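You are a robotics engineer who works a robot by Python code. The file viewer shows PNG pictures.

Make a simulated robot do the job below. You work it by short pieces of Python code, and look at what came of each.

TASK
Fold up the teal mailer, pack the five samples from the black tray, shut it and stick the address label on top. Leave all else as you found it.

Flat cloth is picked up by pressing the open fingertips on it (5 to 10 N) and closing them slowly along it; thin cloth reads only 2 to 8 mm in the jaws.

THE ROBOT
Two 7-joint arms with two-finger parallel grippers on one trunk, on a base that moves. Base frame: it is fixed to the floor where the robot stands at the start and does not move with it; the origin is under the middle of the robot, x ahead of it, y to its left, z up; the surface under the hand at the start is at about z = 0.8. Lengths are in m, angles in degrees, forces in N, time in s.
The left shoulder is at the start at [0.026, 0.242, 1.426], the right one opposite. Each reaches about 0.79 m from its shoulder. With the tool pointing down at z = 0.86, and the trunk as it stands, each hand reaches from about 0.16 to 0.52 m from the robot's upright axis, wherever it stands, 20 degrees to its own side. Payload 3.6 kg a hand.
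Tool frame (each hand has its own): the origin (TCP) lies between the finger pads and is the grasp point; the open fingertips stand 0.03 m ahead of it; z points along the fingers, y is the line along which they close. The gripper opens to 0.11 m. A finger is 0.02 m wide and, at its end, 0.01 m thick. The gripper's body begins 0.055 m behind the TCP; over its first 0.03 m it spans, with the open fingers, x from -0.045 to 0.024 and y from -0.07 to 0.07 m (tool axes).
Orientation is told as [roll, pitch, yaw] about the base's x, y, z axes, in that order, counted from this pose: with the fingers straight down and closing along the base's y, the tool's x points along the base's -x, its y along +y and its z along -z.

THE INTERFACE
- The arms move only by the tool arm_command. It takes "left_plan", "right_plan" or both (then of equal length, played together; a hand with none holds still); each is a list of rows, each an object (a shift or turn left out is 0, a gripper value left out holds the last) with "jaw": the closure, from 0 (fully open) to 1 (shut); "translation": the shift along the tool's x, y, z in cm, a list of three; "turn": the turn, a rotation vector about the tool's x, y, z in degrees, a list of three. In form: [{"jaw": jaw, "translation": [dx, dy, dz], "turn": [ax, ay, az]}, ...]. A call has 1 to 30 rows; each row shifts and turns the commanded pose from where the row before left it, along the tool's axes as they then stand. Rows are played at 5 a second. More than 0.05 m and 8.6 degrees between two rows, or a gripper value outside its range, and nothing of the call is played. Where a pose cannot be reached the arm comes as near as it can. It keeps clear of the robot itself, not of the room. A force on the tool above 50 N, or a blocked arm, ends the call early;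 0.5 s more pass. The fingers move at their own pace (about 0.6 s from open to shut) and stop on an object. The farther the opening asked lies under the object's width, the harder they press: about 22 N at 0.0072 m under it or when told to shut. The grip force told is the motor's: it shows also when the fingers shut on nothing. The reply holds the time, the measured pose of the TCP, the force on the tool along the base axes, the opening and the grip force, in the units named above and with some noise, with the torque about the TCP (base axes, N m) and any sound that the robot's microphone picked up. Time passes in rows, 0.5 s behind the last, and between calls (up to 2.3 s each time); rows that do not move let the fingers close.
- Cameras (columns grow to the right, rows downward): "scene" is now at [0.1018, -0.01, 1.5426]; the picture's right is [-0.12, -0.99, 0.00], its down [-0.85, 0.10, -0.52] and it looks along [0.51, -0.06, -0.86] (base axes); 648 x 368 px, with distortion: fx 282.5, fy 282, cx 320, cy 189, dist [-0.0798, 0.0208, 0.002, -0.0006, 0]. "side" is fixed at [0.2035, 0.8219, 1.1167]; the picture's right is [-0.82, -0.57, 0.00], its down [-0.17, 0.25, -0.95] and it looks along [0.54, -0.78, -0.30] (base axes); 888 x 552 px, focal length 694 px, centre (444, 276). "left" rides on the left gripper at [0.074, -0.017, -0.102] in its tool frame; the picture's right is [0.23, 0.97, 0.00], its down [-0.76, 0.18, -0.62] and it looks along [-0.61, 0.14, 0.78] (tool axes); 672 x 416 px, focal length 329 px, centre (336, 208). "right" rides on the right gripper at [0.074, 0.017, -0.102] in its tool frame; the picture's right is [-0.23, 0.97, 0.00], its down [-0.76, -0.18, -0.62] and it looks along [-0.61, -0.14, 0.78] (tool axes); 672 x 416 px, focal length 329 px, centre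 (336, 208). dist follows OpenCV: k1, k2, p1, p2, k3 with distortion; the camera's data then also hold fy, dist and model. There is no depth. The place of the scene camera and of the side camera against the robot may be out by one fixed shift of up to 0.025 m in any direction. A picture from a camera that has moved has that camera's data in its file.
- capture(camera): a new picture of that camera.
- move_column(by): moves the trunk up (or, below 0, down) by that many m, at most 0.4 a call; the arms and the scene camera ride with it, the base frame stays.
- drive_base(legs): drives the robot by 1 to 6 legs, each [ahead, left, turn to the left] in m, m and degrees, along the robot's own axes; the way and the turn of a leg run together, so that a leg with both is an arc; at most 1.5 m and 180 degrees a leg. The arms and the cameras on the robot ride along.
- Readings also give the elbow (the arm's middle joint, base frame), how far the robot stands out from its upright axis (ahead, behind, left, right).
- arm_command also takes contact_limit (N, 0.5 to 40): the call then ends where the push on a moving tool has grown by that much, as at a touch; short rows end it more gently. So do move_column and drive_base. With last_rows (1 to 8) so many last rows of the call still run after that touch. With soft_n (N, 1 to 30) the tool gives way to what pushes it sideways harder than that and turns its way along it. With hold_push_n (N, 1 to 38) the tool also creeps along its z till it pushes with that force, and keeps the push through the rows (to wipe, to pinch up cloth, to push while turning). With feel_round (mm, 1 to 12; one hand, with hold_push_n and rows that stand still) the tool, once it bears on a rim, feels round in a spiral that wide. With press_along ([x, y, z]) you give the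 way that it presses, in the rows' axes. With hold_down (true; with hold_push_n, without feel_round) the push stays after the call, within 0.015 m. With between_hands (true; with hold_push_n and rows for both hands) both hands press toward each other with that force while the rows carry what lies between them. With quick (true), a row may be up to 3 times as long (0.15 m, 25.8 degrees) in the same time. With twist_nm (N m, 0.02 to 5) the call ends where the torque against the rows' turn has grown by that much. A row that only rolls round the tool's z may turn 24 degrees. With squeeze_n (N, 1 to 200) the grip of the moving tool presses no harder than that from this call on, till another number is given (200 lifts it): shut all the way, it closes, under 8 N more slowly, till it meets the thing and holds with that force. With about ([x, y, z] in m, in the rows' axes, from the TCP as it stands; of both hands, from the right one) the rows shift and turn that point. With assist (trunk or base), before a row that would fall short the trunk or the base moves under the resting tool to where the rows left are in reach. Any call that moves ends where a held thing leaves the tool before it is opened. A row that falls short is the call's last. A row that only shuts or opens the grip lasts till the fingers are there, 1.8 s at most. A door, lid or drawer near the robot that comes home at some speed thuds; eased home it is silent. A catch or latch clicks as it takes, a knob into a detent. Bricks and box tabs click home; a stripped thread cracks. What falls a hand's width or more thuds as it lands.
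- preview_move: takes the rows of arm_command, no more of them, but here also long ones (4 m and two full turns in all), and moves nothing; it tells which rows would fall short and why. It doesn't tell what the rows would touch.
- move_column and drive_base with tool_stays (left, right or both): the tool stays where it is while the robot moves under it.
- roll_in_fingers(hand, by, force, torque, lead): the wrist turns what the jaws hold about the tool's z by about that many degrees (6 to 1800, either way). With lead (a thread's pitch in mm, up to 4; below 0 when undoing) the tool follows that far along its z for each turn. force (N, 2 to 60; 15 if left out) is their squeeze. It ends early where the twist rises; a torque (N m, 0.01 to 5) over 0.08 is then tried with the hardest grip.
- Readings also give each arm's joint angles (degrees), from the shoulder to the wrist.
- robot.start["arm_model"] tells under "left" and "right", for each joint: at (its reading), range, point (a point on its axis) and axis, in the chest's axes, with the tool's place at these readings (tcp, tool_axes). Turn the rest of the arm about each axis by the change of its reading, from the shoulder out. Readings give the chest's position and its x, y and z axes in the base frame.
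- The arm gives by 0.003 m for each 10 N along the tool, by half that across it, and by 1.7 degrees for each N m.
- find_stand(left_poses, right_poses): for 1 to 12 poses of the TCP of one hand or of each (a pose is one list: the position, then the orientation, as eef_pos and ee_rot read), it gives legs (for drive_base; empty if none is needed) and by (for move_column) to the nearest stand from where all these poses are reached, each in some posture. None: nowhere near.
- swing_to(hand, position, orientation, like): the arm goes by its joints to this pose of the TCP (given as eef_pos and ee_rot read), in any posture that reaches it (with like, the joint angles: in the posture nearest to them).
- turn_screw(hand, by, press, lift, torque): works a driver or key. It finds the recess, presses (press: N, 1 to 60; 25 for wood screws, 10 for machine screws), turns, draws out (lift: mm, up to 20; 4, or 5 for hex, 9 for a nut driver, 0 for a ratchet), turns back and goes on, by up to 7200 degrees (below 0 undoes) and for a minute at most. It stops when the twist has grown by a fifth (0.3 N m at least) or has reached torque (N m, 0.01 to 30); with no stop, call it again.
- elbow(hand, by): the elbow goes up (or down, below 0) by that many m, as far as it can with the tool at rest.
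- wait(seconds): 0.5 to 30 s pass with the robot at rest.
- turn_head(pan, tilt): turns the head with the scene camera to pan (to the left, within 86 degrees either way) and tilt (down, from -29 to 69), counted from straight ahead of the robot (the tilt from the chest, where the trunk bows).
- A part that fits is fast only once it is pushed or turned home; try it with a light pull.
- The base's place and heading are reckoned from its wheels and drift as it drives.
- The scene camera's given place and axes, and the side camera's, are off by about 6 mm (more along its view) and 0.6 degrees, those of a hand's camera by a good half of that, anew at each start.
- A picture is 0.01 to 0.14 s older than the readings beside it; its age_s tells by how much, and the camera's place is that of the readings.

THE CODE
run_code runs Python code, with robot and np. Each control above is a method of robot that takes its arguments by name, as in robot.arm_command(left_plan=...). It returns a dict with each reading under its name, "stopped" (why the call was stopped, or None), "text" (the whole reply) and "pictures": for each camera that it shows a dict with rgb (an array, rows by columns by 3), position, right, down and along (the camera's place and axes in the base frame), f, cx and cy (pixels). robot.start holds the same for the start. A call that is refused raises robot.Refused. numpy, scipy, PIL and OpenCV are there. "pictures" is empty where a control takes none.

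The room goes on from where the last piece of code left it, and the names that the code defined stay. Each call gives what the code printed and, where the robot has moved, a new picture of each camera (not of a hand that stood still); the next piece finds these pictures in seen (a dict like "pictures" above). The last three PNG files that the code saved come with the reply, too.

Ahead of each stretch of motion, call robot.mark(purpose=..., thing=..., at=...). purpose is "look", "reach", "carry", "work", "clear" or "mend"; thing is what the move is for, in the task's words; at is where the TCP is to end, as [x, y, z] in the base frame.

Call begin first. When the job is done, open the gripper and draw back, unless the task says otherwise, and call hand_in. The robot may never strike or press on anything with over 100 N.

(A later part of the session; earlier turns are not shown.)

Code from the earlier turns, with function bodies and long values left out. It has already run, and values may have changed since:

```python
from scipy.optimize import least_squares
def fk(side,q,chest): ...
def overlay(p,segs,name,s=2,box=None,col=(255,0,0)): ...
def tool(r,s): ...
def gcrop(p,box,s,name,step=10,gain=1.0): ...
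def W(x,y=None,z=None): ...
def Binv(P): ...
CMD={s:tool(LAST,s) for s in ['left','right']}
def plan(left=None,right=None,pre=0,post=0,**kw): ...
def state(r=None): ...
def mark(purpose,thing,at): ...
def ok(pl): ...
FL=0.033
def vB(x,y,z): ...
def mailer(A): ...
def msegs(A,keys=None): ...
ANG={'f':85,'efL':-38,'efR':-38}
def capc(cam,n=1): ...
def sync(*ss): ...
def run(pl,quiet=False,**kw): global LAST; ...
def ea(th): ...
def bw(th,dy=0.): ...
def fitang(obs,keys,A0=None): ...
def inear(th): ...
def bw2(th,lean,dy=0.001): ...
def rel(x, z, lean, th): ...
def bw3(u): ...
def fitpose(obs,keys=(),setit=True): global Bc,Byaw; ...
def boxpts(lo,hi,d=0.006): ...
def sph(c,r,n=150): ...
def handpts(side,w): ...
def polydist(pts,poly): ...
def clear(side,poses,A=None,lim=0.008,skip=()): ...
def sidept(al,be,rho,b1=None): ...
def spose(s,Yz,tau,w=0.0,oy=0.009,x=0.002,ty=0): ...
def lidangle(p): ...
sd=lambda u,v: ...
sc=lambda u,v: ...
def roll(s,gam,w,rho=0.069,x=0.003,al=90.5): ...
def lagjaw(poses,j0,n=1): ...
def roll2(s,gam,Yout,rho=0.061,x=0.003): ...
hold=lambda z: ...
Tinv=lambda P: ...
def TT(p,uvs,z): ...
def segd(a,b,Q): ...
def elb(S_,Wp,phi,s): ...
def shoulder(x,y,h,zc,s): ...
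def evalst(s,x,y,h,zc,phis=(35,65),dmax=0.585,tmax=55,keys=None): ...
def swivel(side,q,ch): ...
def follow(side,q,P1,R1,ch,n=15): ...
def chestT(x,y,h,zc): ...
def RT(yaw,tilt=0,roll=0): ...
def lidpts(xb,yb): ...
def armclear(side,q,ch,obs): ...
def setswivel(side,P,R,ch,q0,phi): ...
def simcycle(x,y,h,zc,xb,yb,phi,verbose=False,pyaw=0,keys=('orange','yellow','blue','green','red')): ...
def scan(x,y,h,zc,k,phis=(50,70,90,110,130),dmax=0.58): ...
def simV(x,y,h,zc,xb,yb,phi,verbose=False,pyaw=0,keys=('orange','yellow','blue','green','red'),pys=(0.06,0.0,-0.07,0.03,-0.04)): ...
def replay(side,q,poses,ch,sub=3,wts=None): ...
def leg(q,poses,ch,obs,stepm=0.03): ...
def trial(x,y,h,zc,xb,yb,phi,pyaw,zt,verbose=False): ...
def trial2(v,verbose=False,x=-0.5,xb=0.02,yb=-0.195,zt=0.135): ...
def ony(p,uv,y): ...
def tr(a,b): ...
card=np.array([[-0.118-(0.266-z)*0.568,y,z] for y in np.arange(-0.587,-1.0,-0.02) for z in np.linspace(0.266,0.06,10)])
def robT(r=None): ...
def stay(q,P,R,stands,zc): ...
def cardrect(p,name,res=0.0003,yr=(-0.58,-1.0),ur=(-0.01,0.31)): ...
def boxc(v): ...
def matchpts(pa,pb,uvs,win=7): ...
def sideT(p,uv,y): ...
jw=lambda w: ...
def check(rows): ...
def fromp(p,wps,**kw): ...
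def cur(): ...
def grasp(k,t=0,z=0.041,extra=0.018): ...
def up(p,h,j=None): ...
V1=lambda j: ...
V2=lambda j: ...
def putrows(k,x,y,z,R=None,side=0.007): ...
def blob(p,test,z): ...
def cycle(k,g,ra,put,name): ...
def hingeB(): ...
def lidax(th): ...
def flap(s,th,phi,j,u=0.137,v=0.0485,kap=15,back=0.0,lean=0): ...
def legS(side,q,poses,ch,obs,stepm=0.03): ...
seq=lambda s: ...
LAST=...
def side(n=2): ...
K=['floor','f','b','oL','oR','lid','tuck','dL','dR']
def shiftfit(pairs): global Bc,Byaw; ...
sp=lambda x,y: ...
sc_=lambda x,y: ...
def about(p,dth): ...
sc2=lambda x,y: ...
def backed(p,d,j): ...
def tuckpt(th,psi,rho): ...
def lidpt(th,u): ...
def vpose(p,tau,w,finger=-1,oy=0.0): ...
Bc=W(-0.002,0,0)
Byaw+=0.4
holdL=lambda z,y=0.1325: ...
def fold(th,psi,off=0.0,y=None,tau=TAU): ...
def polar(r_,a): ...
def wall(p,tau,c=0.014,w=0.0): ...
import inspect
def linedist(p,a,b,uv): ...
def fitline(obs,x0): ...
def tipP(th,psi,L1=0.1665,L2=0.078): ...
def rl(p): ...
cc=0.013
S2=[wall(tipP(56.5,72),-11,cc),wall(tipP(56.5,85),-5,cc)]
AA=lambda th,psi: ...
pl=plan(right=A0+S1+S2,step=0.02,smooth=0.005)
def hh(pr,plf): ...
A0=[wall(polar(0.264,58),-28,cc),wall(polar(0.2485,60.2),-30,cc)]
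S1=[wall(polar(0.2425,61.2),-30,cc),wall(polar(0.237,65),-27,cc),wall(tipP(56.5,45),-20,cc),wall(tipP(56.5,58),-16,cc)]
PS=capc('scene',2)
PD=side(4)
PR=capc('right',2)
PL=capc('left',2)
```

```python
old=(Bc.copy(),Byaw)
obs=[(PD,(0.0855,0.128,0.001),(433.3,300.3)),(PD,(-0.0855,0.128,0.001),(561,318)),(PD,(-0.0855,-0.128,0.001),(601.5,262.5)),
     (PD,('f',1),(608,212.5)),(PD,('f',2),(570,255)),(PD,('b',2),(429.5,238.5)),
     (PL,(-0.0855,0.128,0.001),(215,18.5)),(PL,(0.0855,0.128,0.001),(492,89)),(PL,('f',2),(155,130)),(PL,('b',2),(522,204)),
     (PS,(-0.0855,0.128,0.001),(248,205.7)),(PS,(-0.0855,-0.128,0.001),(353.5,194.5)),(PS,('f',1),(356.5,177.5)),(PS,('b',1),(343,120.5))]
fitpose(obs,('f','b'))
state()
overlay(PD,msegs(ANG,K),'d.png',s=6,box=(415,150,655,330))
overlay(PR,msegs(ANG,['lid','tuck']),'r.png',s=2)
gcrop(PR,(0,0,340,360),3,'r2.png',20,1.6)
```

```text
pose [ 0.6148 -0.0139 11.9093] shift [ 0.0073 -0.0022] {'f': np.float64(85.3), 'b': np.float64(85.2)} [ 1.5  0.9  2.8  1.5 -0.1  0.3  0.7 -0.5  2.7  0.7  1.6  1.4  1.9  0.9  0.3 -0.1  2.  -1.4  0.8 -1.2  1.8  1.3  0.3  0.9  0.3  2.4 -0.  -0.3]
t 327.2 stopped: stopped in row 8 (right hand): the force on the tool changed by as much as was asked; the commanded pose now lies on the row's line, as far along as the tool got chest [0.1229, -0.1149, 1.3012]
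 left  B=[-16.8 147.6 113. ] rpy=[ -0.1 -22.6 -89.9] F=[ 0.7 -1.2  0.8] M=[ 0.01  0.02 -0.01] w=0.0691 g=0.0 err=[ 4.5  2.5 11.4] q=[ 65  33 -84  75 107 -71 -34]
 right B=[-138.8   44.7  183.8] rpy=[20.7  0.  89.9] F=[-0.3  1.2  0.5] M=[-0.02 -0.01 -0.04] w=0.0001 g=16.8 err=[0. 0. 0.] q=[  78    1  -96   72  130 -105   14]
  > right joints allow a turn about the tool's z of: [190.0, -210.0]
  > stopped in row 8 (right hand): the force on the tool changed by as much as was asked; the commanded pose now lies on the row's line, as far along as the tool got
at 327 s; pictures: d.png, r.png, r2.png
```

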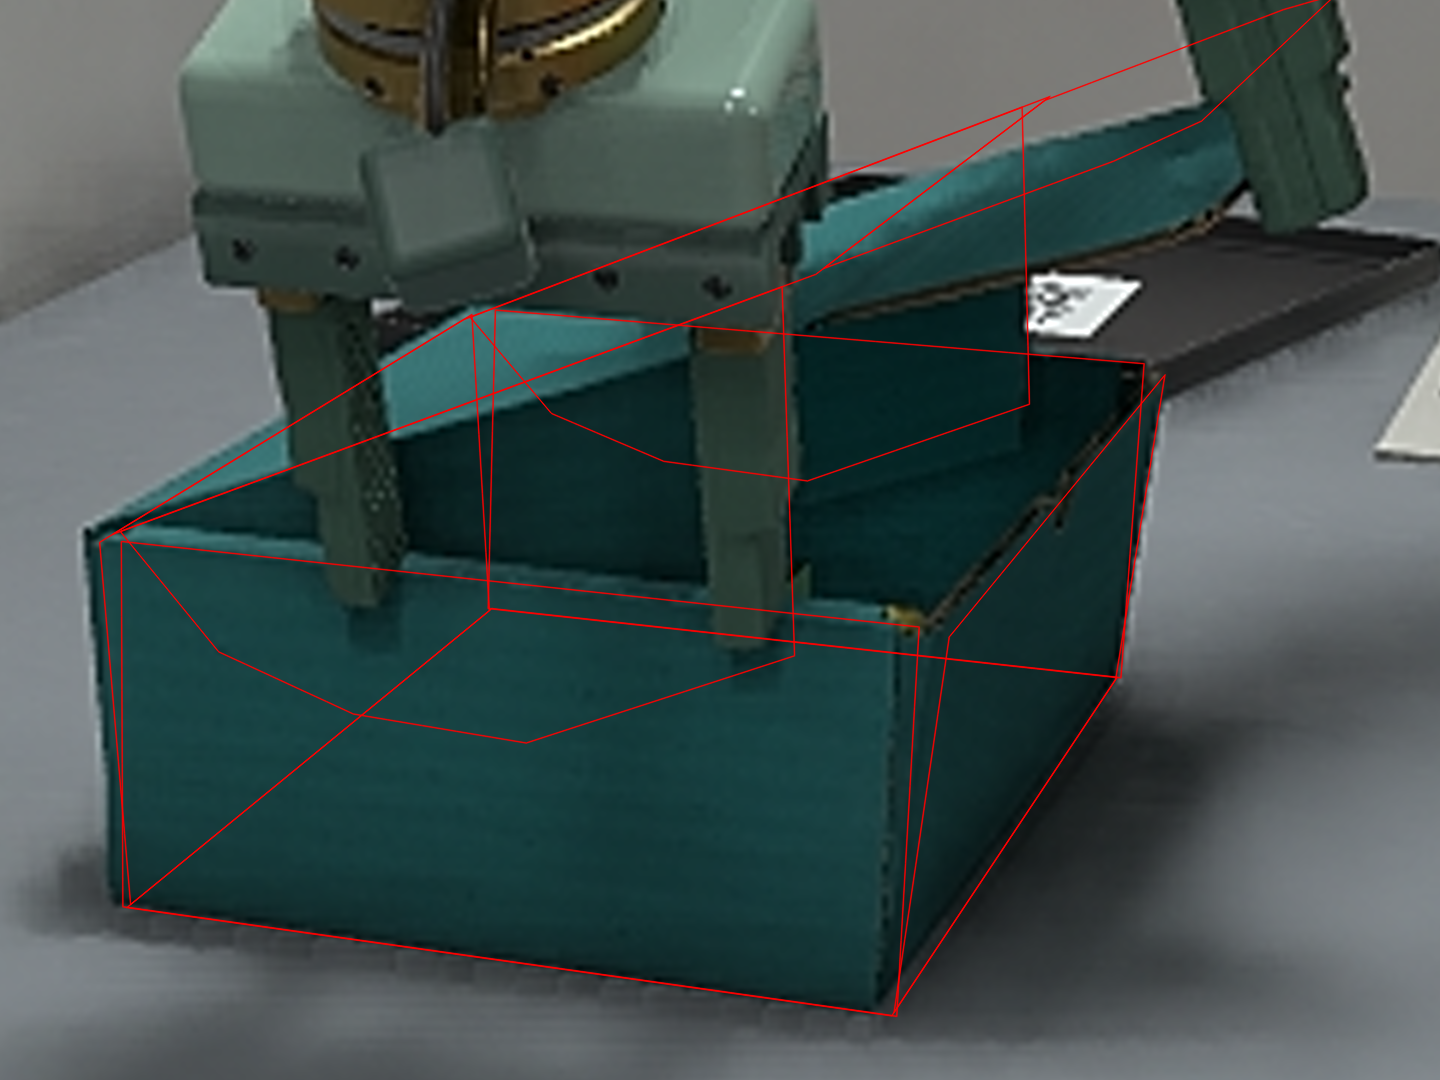

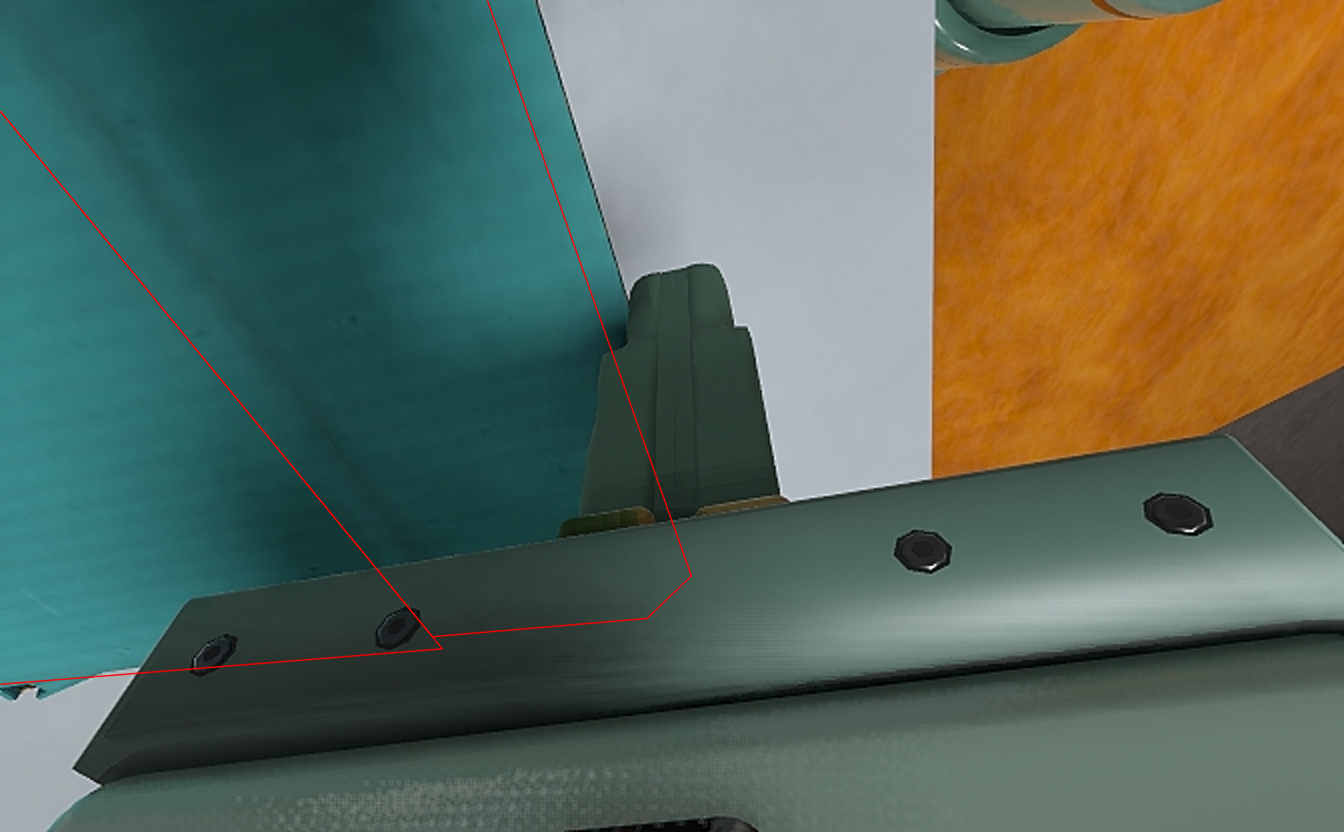

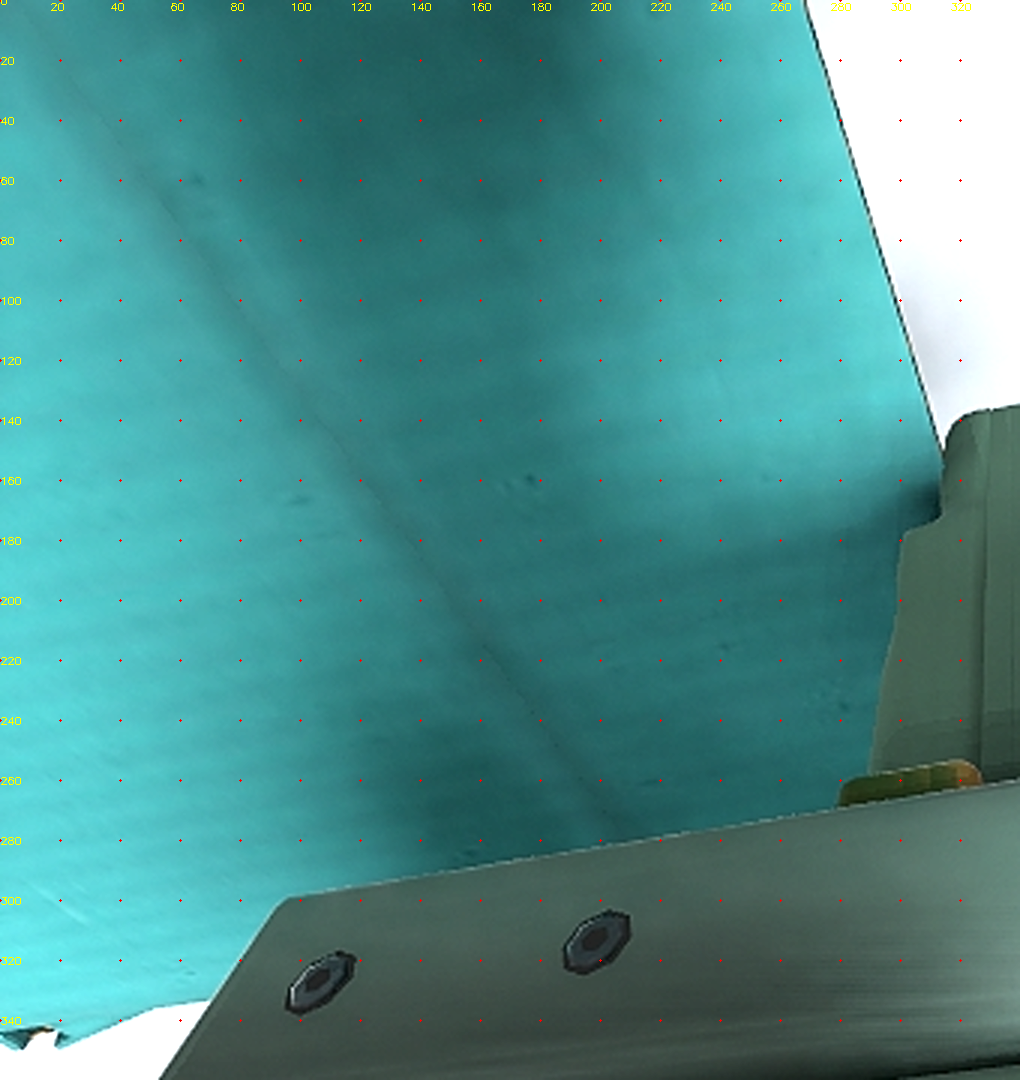

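```python
def edgefit(obs,keys,setit=True,shift=False):
    def f(x):
        A=dict(ANG); A.update(zip(keys,x)); m=mailer(A); s=np.array([x[-1],0,0]) if shift else 0
        return [linedist(p,W(m[k][i]+s),W(m[k][j]+s),uv) for p,(k,i,j),uv in obs]
    s=least_squares(f,[ANG.get(k,0.) for k in keys]+([0.] if shift else []),x_scale=[1]*len(keys)+([.001] if shift else []))
    print(dict(zip(keys,np.round(s.x,1))),'theta',round(s.x[0]-90+ANG['b'],1),s.x[len(keys):],np.round(s.fun,1))
    if setit: ANG.update(zip(keys,s.x))
obs=[(PR,('lid',1,2),(20,20)),(PR,('lid',1,2),(203,270)),(PR,('tuck',2,3),(269,4)),(PR,('tuck',2,3),(313,150)),
     (PD,('tuck',4,5),(553,203.3)),(PD,('tuck',4,5),(606,189.5)),(PD,('lid',2,3),(481,223.3)),(PD,('lid',2,3),(529,208.7)),(PD,('lid',0,1),(565,182)),(PD,('tuck',0,1),(612,168.8))]
edgefit(obs,('lid','tuck'),False); edgefit(obs,('lid','tuck'),True,True)
overlay(PD,msegs(ANG,K),'d.png',s=6,box=(415,150,655,330))
```

```text
{'lid': np.float64(75.2), 'tuck': np.float64(1.4)} theta 70.4 [] [-2.7 -0.  -4.  -1.2  2.3  3.3  2.4  4.1 -0.1 -1. ]
{'lid': np.float64(74.4), 'tuck': np.float64(0.1)} theta 69.5 [-0.0021] [-1.5  0.7 -0.4  1.6  0.9 -0.3  2.1  3.   0.7  1. ]
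at 327 s; pictures: d.png
```

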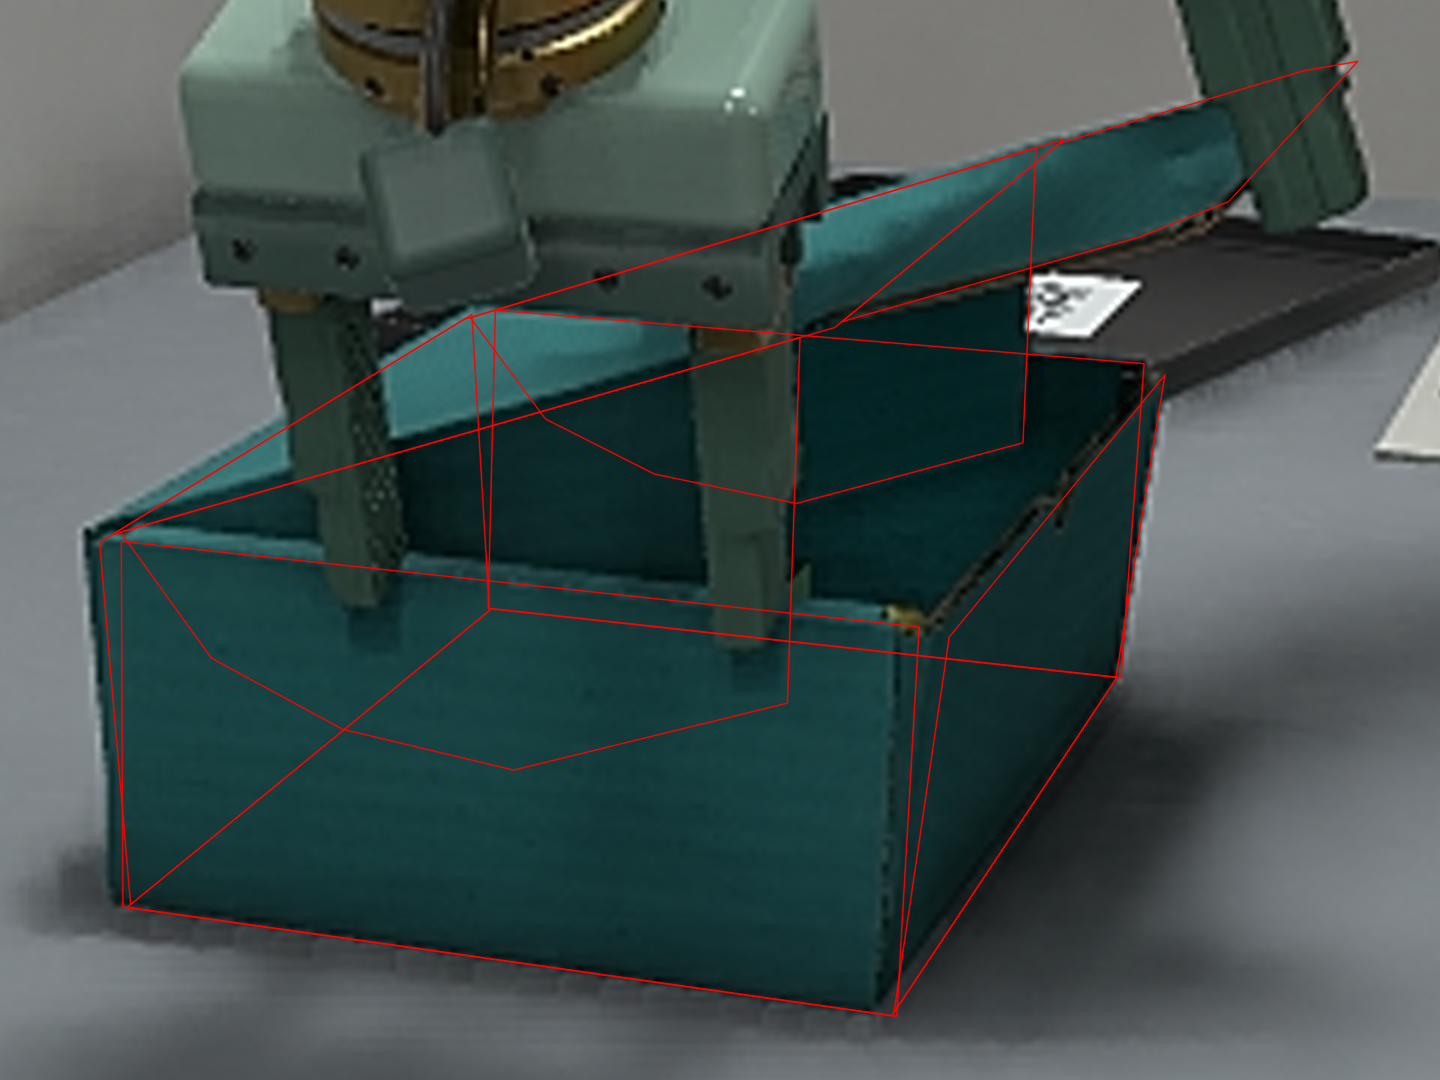

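```python
sync('left')
P,R=tool(LAST,'right'); cp=Binv(P+R@np.array([0,-0.010,FL-0.013])); print('contact',cp,rl(cp*[1,0,1]))
YT=float(Binv(P)[1]); L1,L2=0.1653,0.0757
from scipy.optimize import brentq
E=np.array([-0.0922,0,0.0825])
def overE(g):
    t=np.radians(g); n=np.array([np.cos(t),0,np.sin(t)])
    th=brentq(lambda th:(hingeB()+L1*lidax(th)[0]-E)@n-0.0014,50,100); return th,g-th
tipP=lambda th,psi:hingeB()+L1*lidax(th)[0]+L2*np.array([-np.sin(np.radians(th+psi)),0,np.cos(np.radians(th+psi))])
for g in [90,100,110,120,130,140,145]: a=overE(g); print(g,np.round(a,1),np.round(tipP(*a),4),rl(tipP(*a)))
def inw(p,d): v=hingeB()-p; return p+d*v/np.linalg.norm(v)
E1=[wall(polar(0.2395,76),-23,0.014),wall(polar(0.2393,83),-24,0.015),wall(polar(0.2392,90),-24,0.016)]
GS=[(100,-22),(110,-17),(120,-11),(130,-3),(138,4)]
E2=[wall(inw(tipP(*overE(g)),0.002),t,0.017) for g,t in GS]
clear('right',E1+E2,[AA(76,0),AA(83,0),AA(90,0)]+[AA(*overE(g)) for g,t in GS],lim=0.015,skip=[('f','tuck')])
print([hh(p,holdL(0.079,0.1304)) for p in E1+E2])
ok(plan(right=E1+E2,step=0.015,smooth=0.004))
```

```text
contact [-0.1365  0.0447  0.1616] (np.float64(0.241), np.float64(71.0))
90 [89.7  0.3] [-0.1496  0.      0.0839] (np.float64(0.241), np.float64(89.8))
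100 [88.6 11.4] [-0.1484  0.      0.074 ] (np.float64(0.24), np.float64(92.1))
110 [87.3 22.7] [-0.1449  0.      0.0648] (np.float64(0.237), np.float64(94.4))
120 [85.9 34.1] [-0.1391  0.      0.0571] (np.float64(0.2319), np.float64(96.4))
130 [83.9 46.1] [-0.131   0.      0.0518] (np.float64(0.2246), np.float64(98.0))
140 [81. 59.] [-0.1205  0.      0.0509] (np.float64(0.2143), np.float64(98.6))
145 [78.6 66.4] [-0.1141  0.      0.0537] (np.float64(0.2075), np.float64(98.1))
[np.float64(0.064), np.float64(0.06), np.float64(0.057), np.float64(0.056), np.float64(0.058), np.float64(0.06), np.float64(0.063), np.float64(0.065)]
12 rows: every row is in reach
at 327 s; pictures: scene, side
```

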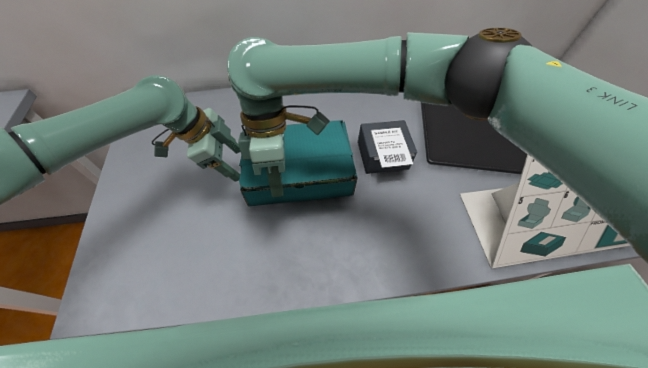

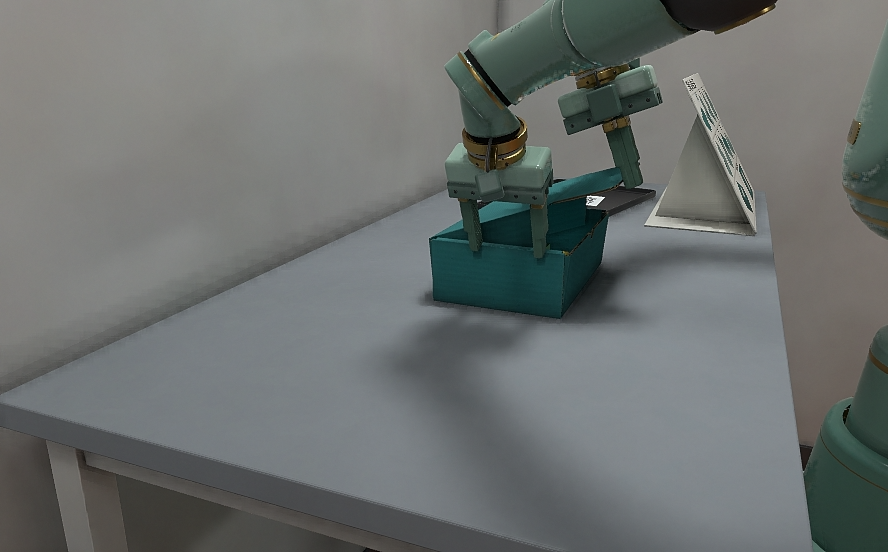

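```python
def chnow(r=None):
    r=r or LAST; return np.array(r['chest position']),np.array(r['chest axes']).reshape(3,3).T
ch=chnow(); q=np.array(LAST['right_joint angles'],float)
print(np.round(fk('right',q,ch)[0]-np.array(LAST['right_eef_pos']),4), Tinv(LAST['right_elbow']))
U=[(76,62,3),(68,72,0),(60,82,-3)]
E3=[wall(tipP(a,b),t,0.017) for a,b,t in U]
for w in E1+E2+E3:
    q,c,em,mg,rate=legS('right',q,[w],ch,[card]); print(np.round(Binv(w[0]),3),np.round(c,3),round(em,4),mg,np.round(q).astype(int),np.round(Tinv(fk('right',q,ch)[2][3]),3))
```

```text
[ 0.0002 -0.0024 -0.0015] [-0.1436 -0.415   0.4201]
[-0.143  0.045  0.162] [0.167] 0.0 (22, 2) [  76    0  -96   68  130 -105   11] [-0.149 -0.406  0.402]
[-0.148  0.045  0.133] [0.163] 0.0 (21, 2) [  72   -1  -96   65  127 -103    8] [-0.157 -0.399  0.384]
[-0.15   0.045  0.103] [0.162] 0.0 (20, 2) [  69   -3  -97   60  124 -101    4] [-0.165 -0.392  0.367]
[-0.15   0.045  0.093] [0.161] 0.0001 (20, 2) [ 68  -3 -97  61 120 -99   4] [-0.167 -0.392  0.363]
[-0.148  0.045  0.083] [0.155] 0.0 (20, 2) [ 68  -2 -99  64 114 -94   5] [-0.167 -0.398  0.361]
[-0.144  0.045  0.075] [0.149] 0.0 (21, 2) [  68   -1 -100   68  106  -90    8] [-0.167 -0.404  0.36 ]
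[-0.138  0.045  0.069] [0.144] 0.0 (22, 2) [  68    0 -103   73   96  -86   13] [-0.166 -0.41   0.36 ]
[-0.132  0.045  0.066] [0.142] 0.0 (23, 2) [  69    1 -105   77   87  -83   18] [-0.165 -0.413  0.362]
[-0.13   0.045  0.082] [0.143] 0.0001 (24, 2) [  70    1 -104   79   90  -85   19] [-0.161 -0.416  0.371]
[-0.121  0.045  0.103] [0.146] 0.0 (24, 2) [  73    1 -102   77   97  -88   16] [-0.156 -0.415  0.382]
[-0.108  0.045  0.123] [0.153] 0.0 (23, 2) [  74    1 -100   74  104  -91   12] [-0.152 -0.412  0.393]
at 327 s; pictures: none, as the robot has not moved
```

```python
mark('mend','mailer (steady it again)',holdL(0.0715,0.1318)[0])
run(plan(left=[holdL(0.0845,0.1325),holdL(0.0835,0.1318),holdL(0.0712,0.1318)],step=0.008,smooth=0.001))
mark('work','tuck of the mailer lid',E2[1][0])
run(plan(right=E1+E2[:2],step=0.013,smooth=0.004))
PD=side(2); gcrop(PD,(415,150,675,330),5,'d.png',10,1.6)
```

```text
t 328.3 stopped: None chest [0.121, -0.1126, 1.302]
 left  B=[-14.8 144.3 112.8] rpy=[  0.  -22.6 -90.3] F=[-5.4  6.  26.9] M=[-0.3   0.31  0.  ] w=0.0691 g=0.1 err=[ 0.2  0.1 11. ] q=[ 65  32 -83  73 108 -71 -35]
 right B=[-140.3   44.6  184.3] rpy=[20.4  0.  89.7] F=[ 1.5 -0.3  1.8] M=[0.03 0.01 0.01] w=0.0001 g=17.2 err=[-1.6 -0.1  0.5] q=[  78    1  -96   72  130 -105   14]
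  > left joints allow a turn about the tool's z of: [140.0, -240.0]
t 330.9 stopped: None chest [0.1201, -0.1142, 1.3019]
 left  B=[-14.8 143.5 111.6] rpy=[  0.  -23.  -90.1] F=[-0.9  3.7 26.2] M=[-0.31  0.26  0.05] w=0.0692 g=0.2 err=[ 0.1 -0.7  9.8] q=[ 65  32 -83  73 108 -71 -35]
 right B=[-153.3   43.4   84.8] rpy=[16.9 -0.1 89.9] F=[-9.2 -3.6  3.4] M=[ 0.02 -0.01 -0.13] w=0.0001 g=17.6 err=[-5.5 -1.3  1.6] q=[ 67  -1 -98  66 113 -94   6]
  > right joints allow a turn about the tool's z of: [190.0, -180.0]
at 331 s; pictures: scene, right, left, side, d.png
```

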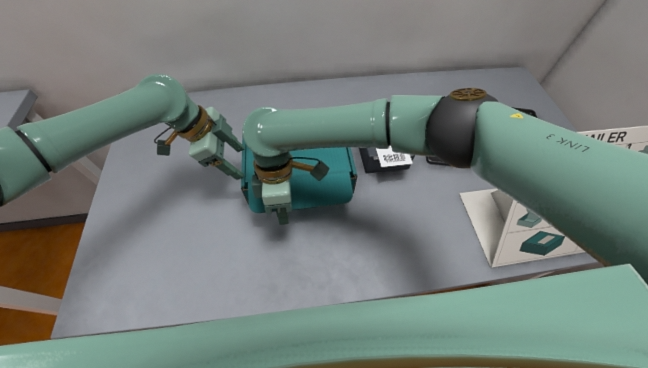

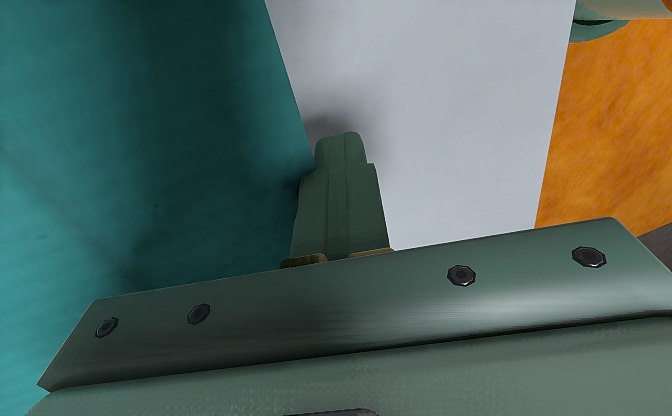

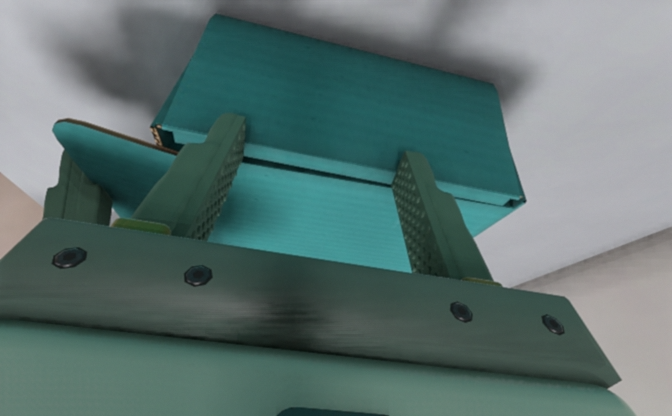

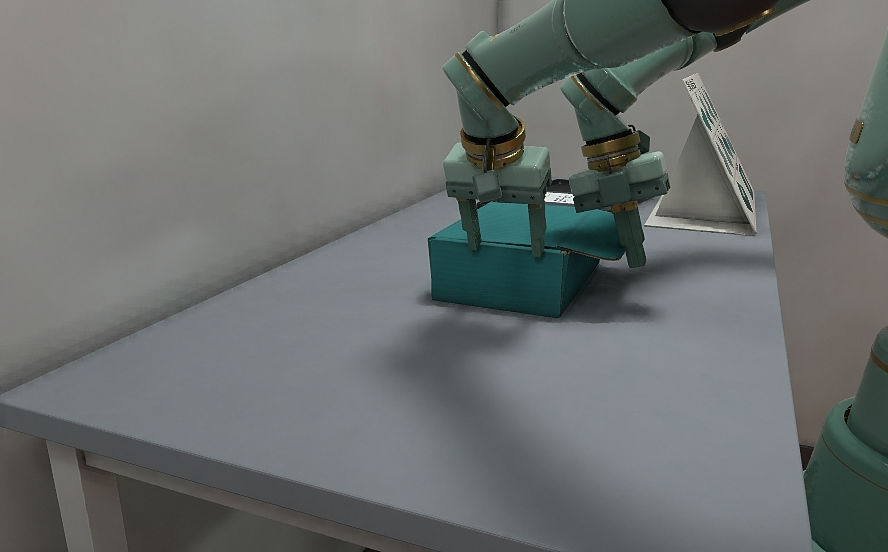

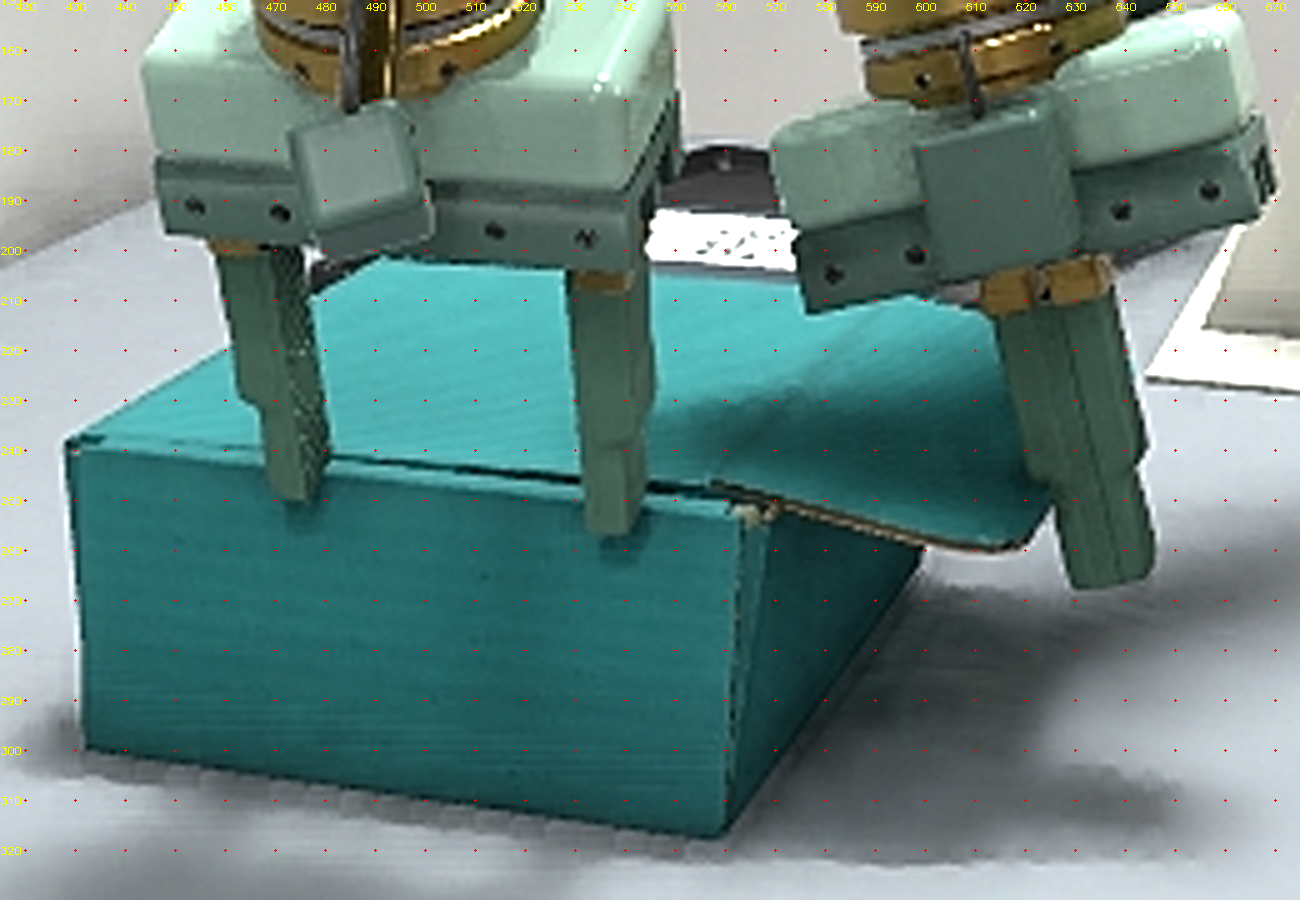

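```python
mark('work','tuck of the mailer lid',E2[-1][0])
run(plan(right=E2[2:],step=0.008,ang=4,smooth=0.004,post=2))
PD=side(2); gcrop(PD,(415,150,675,330),5,'d.png',10,1.6)
```

```text
t 332.8 stopped: None chest [0.1207, -0.1144, 1.3011]
 left  B=[-13.5 143.7 111.7] rpy=[  0.1 -23.  -89.9] F=[ 2.3  3.7 25.9] M=[-0.39  0.26  0.15] w=0.0692 g=0.1 err=[ 1.5 -0.5  9.9] q=[ 65  32 -83  73 108 -71 -35]
 right B=[-136.9   44.3   66.4] rpy=[-3.8  0.1 89.7] F=[-7.8 -2.3 -0.8] M=[-0.07 -0.01  0.06] w=0.0001 g=17.3 err=[-4.9 -0.4  0.3] q=[  68    2 -104   78   87  -84   19]
  > right joints allow a turn about the tool's z of: [150.0, -190.0]
at 333 s; pictures: scene, right, side, d.png
```

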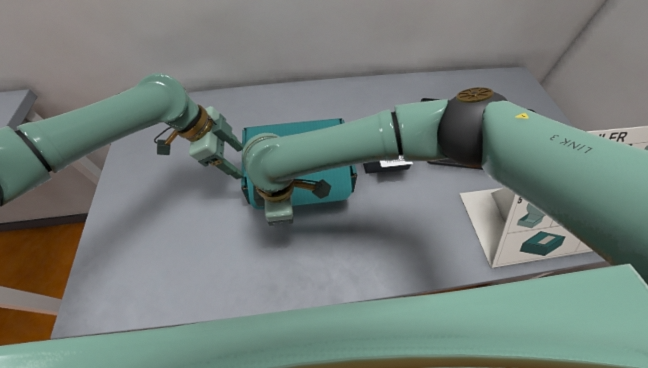

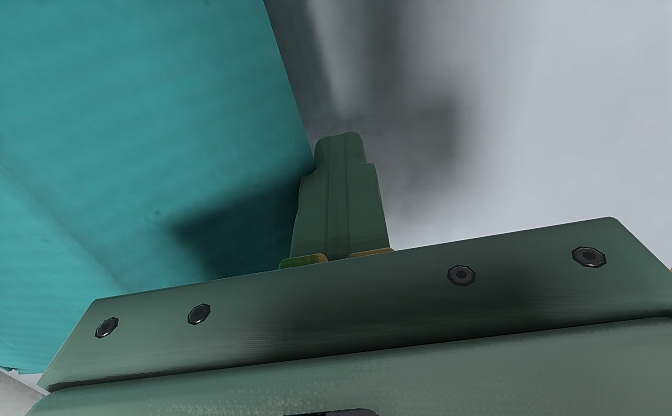

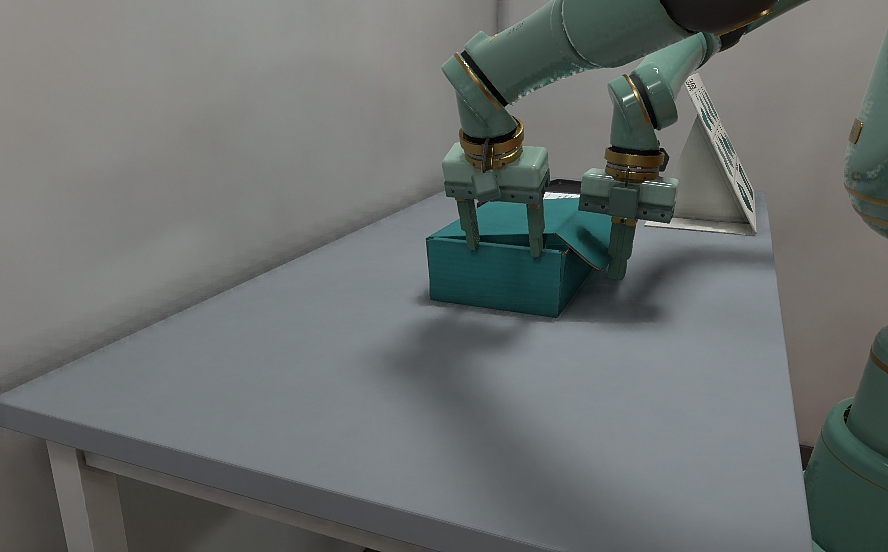

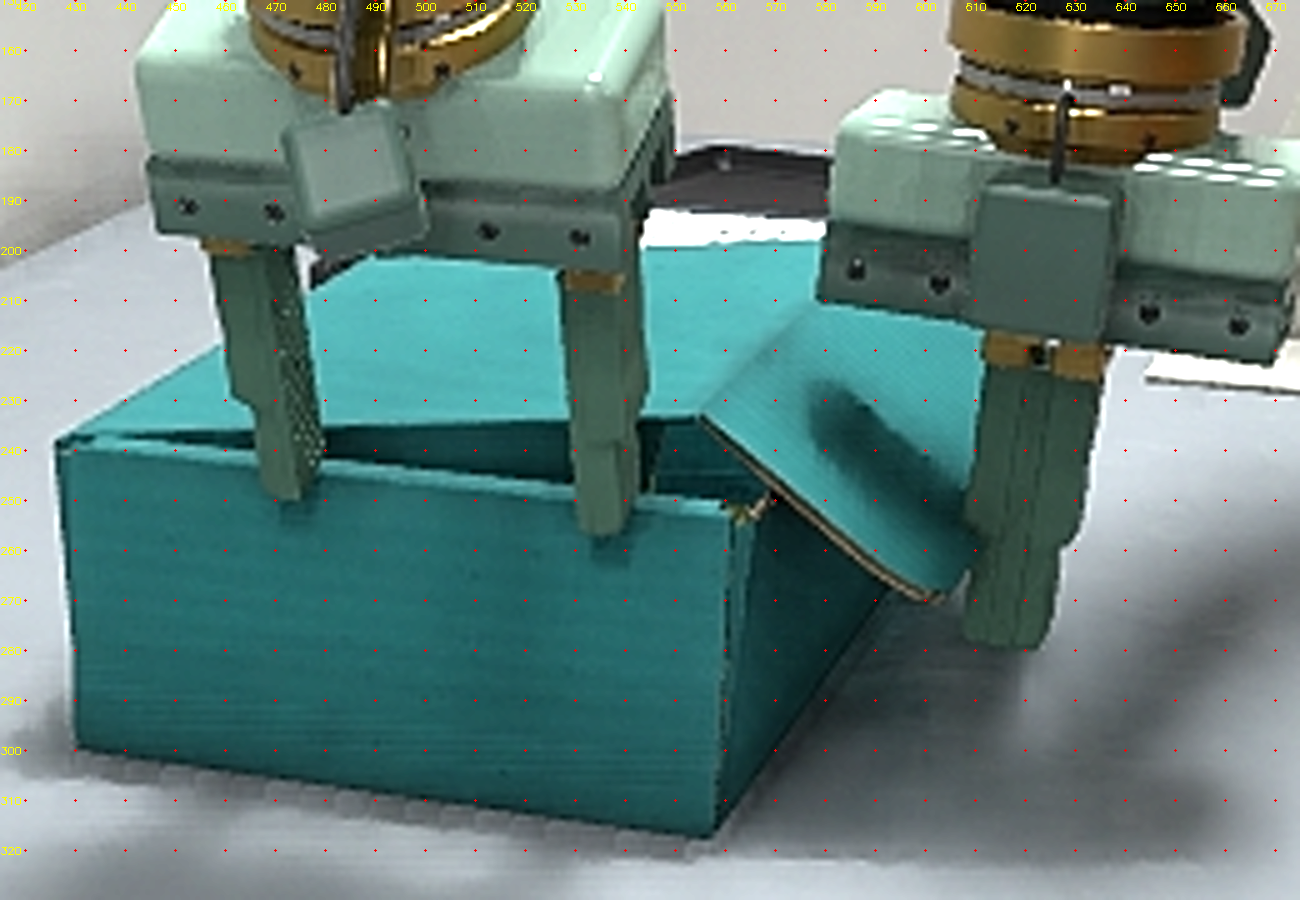

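```python
PL=capc('left',2); PR=capc('right',2); PD=side(3)
gcrop(PL,(20,0,560,230),2.5,'l.png',20,1.6)
gcrop(PD,(415,190,635,330),6,'d.png',10,1.6)
```

```text
at 333 s; pictures: l.png, d.png
```

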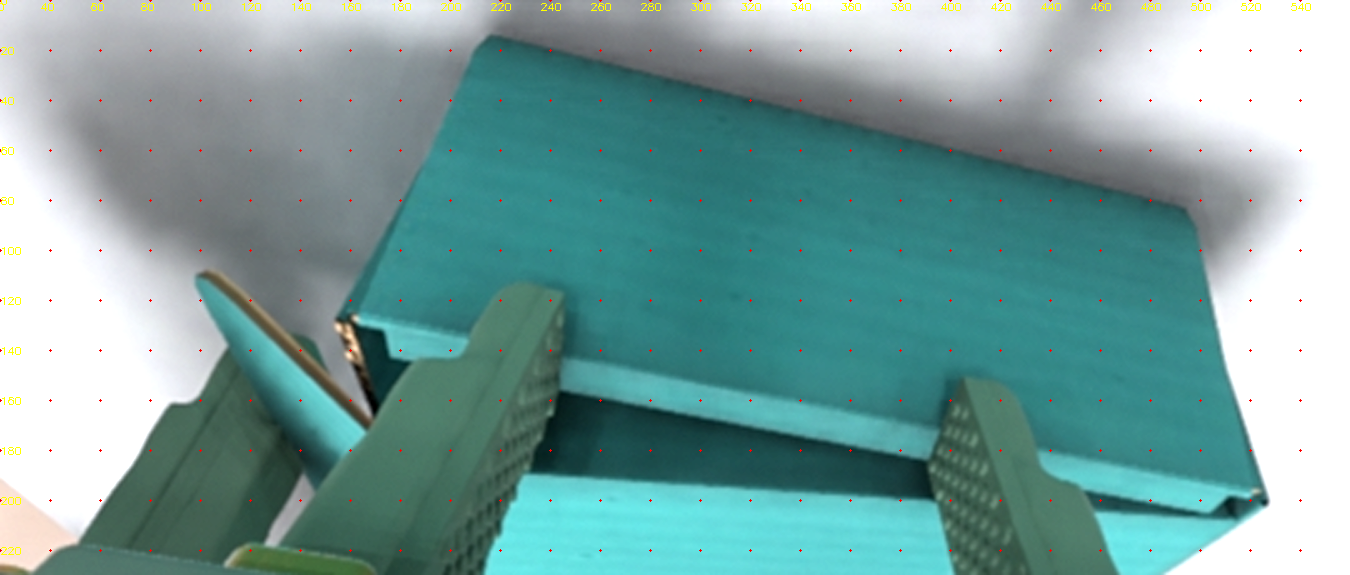

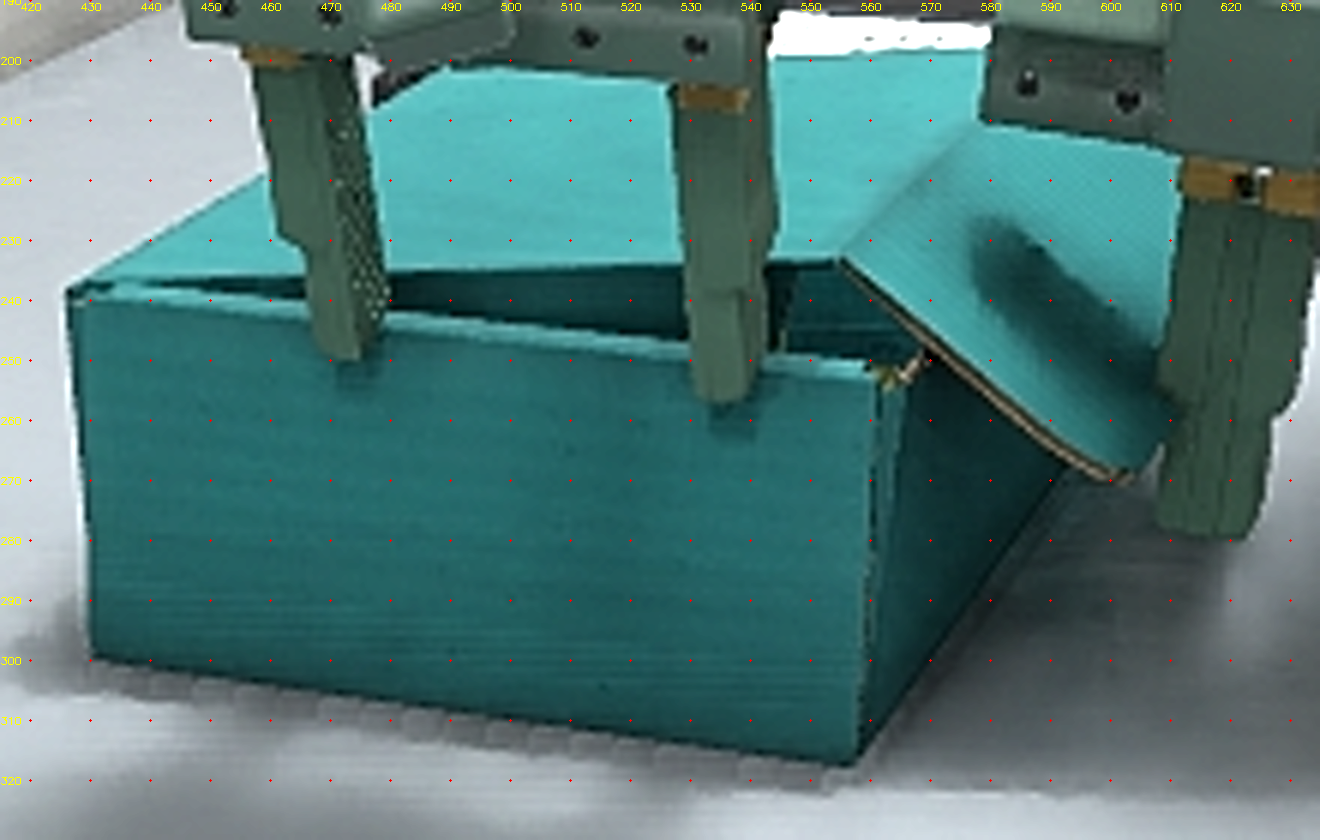

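```python
obs=[(PD,(0.0855,0.128,0.001),(430,299.5)),(PD,(-0.0855,0.128,0.001),(557.5,317.3)),
     (PD,('f',2),(566,254.3)),(PD,('b',2),(426.3,238.3)),
     (PL,(-0.0855,0.128,0.001),(214,14.5)),(PL,(0.0855,0.128,0.001),(495,84.5)),(PL,('f',2),(156,129)),(PL,('b',2),(526,200))]
y0=Byaw; fitpose(obs,('f','b'))
obs=[(PD,('tuck',4,5),(558,235.7)),(PD,('tuck',4,5),(589,263)),(PD,('lid',2,3),(481,236.5)),(PD,('lid',2,3),(550,234.5)),(PL,('lid',2,3),(235,188.5)),(PL,('lid',2,3),(390,198)),(PL,('tuck',4,5),(165,168)),(PL,('tuck',4,5),(120,123))]
edgefit(obs,('lid','tuck'),True)
P,R=tool(LAST,'right'); cp=Binv(P+R@np.array([0,-0.010,FL-0.020])); th=ANG['lid']-90+ANG['b']; print('contact',cp,'model tip',tipP(th,ANG['tuck']))
overlay(PD,msegs(ANG,K),'d.png',s=6,box=(415,190,635,330)); overlay(PR,msegs(ANG,['lid','tuck']),'r.png',s=2)
```

```text
pose [ 0.6191 -0.014  12.1334] shift [ 0.0041 -0.001 ] {'f': np.float64(86.2), 'b': np.float64(85.5)} [ 2.5  1.2  3.7  1.4  2.9  0.6  2.7  1.2  1.4  0.4  1.1  0.5  1.4 -1.6  1.   1. ]
{'lid': np.float64(87.2), 'tuck': np.float64(44.8)} theta 82.7 [] [-2.1 -2.   0.2  0.2  0.7 -0.5  0.1  0.7]
contact [-0.13    0.0457  0.0541] model tip [-0.1331  0.      0.058 ]
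at 333 s; pictures: d.png, r.png
```

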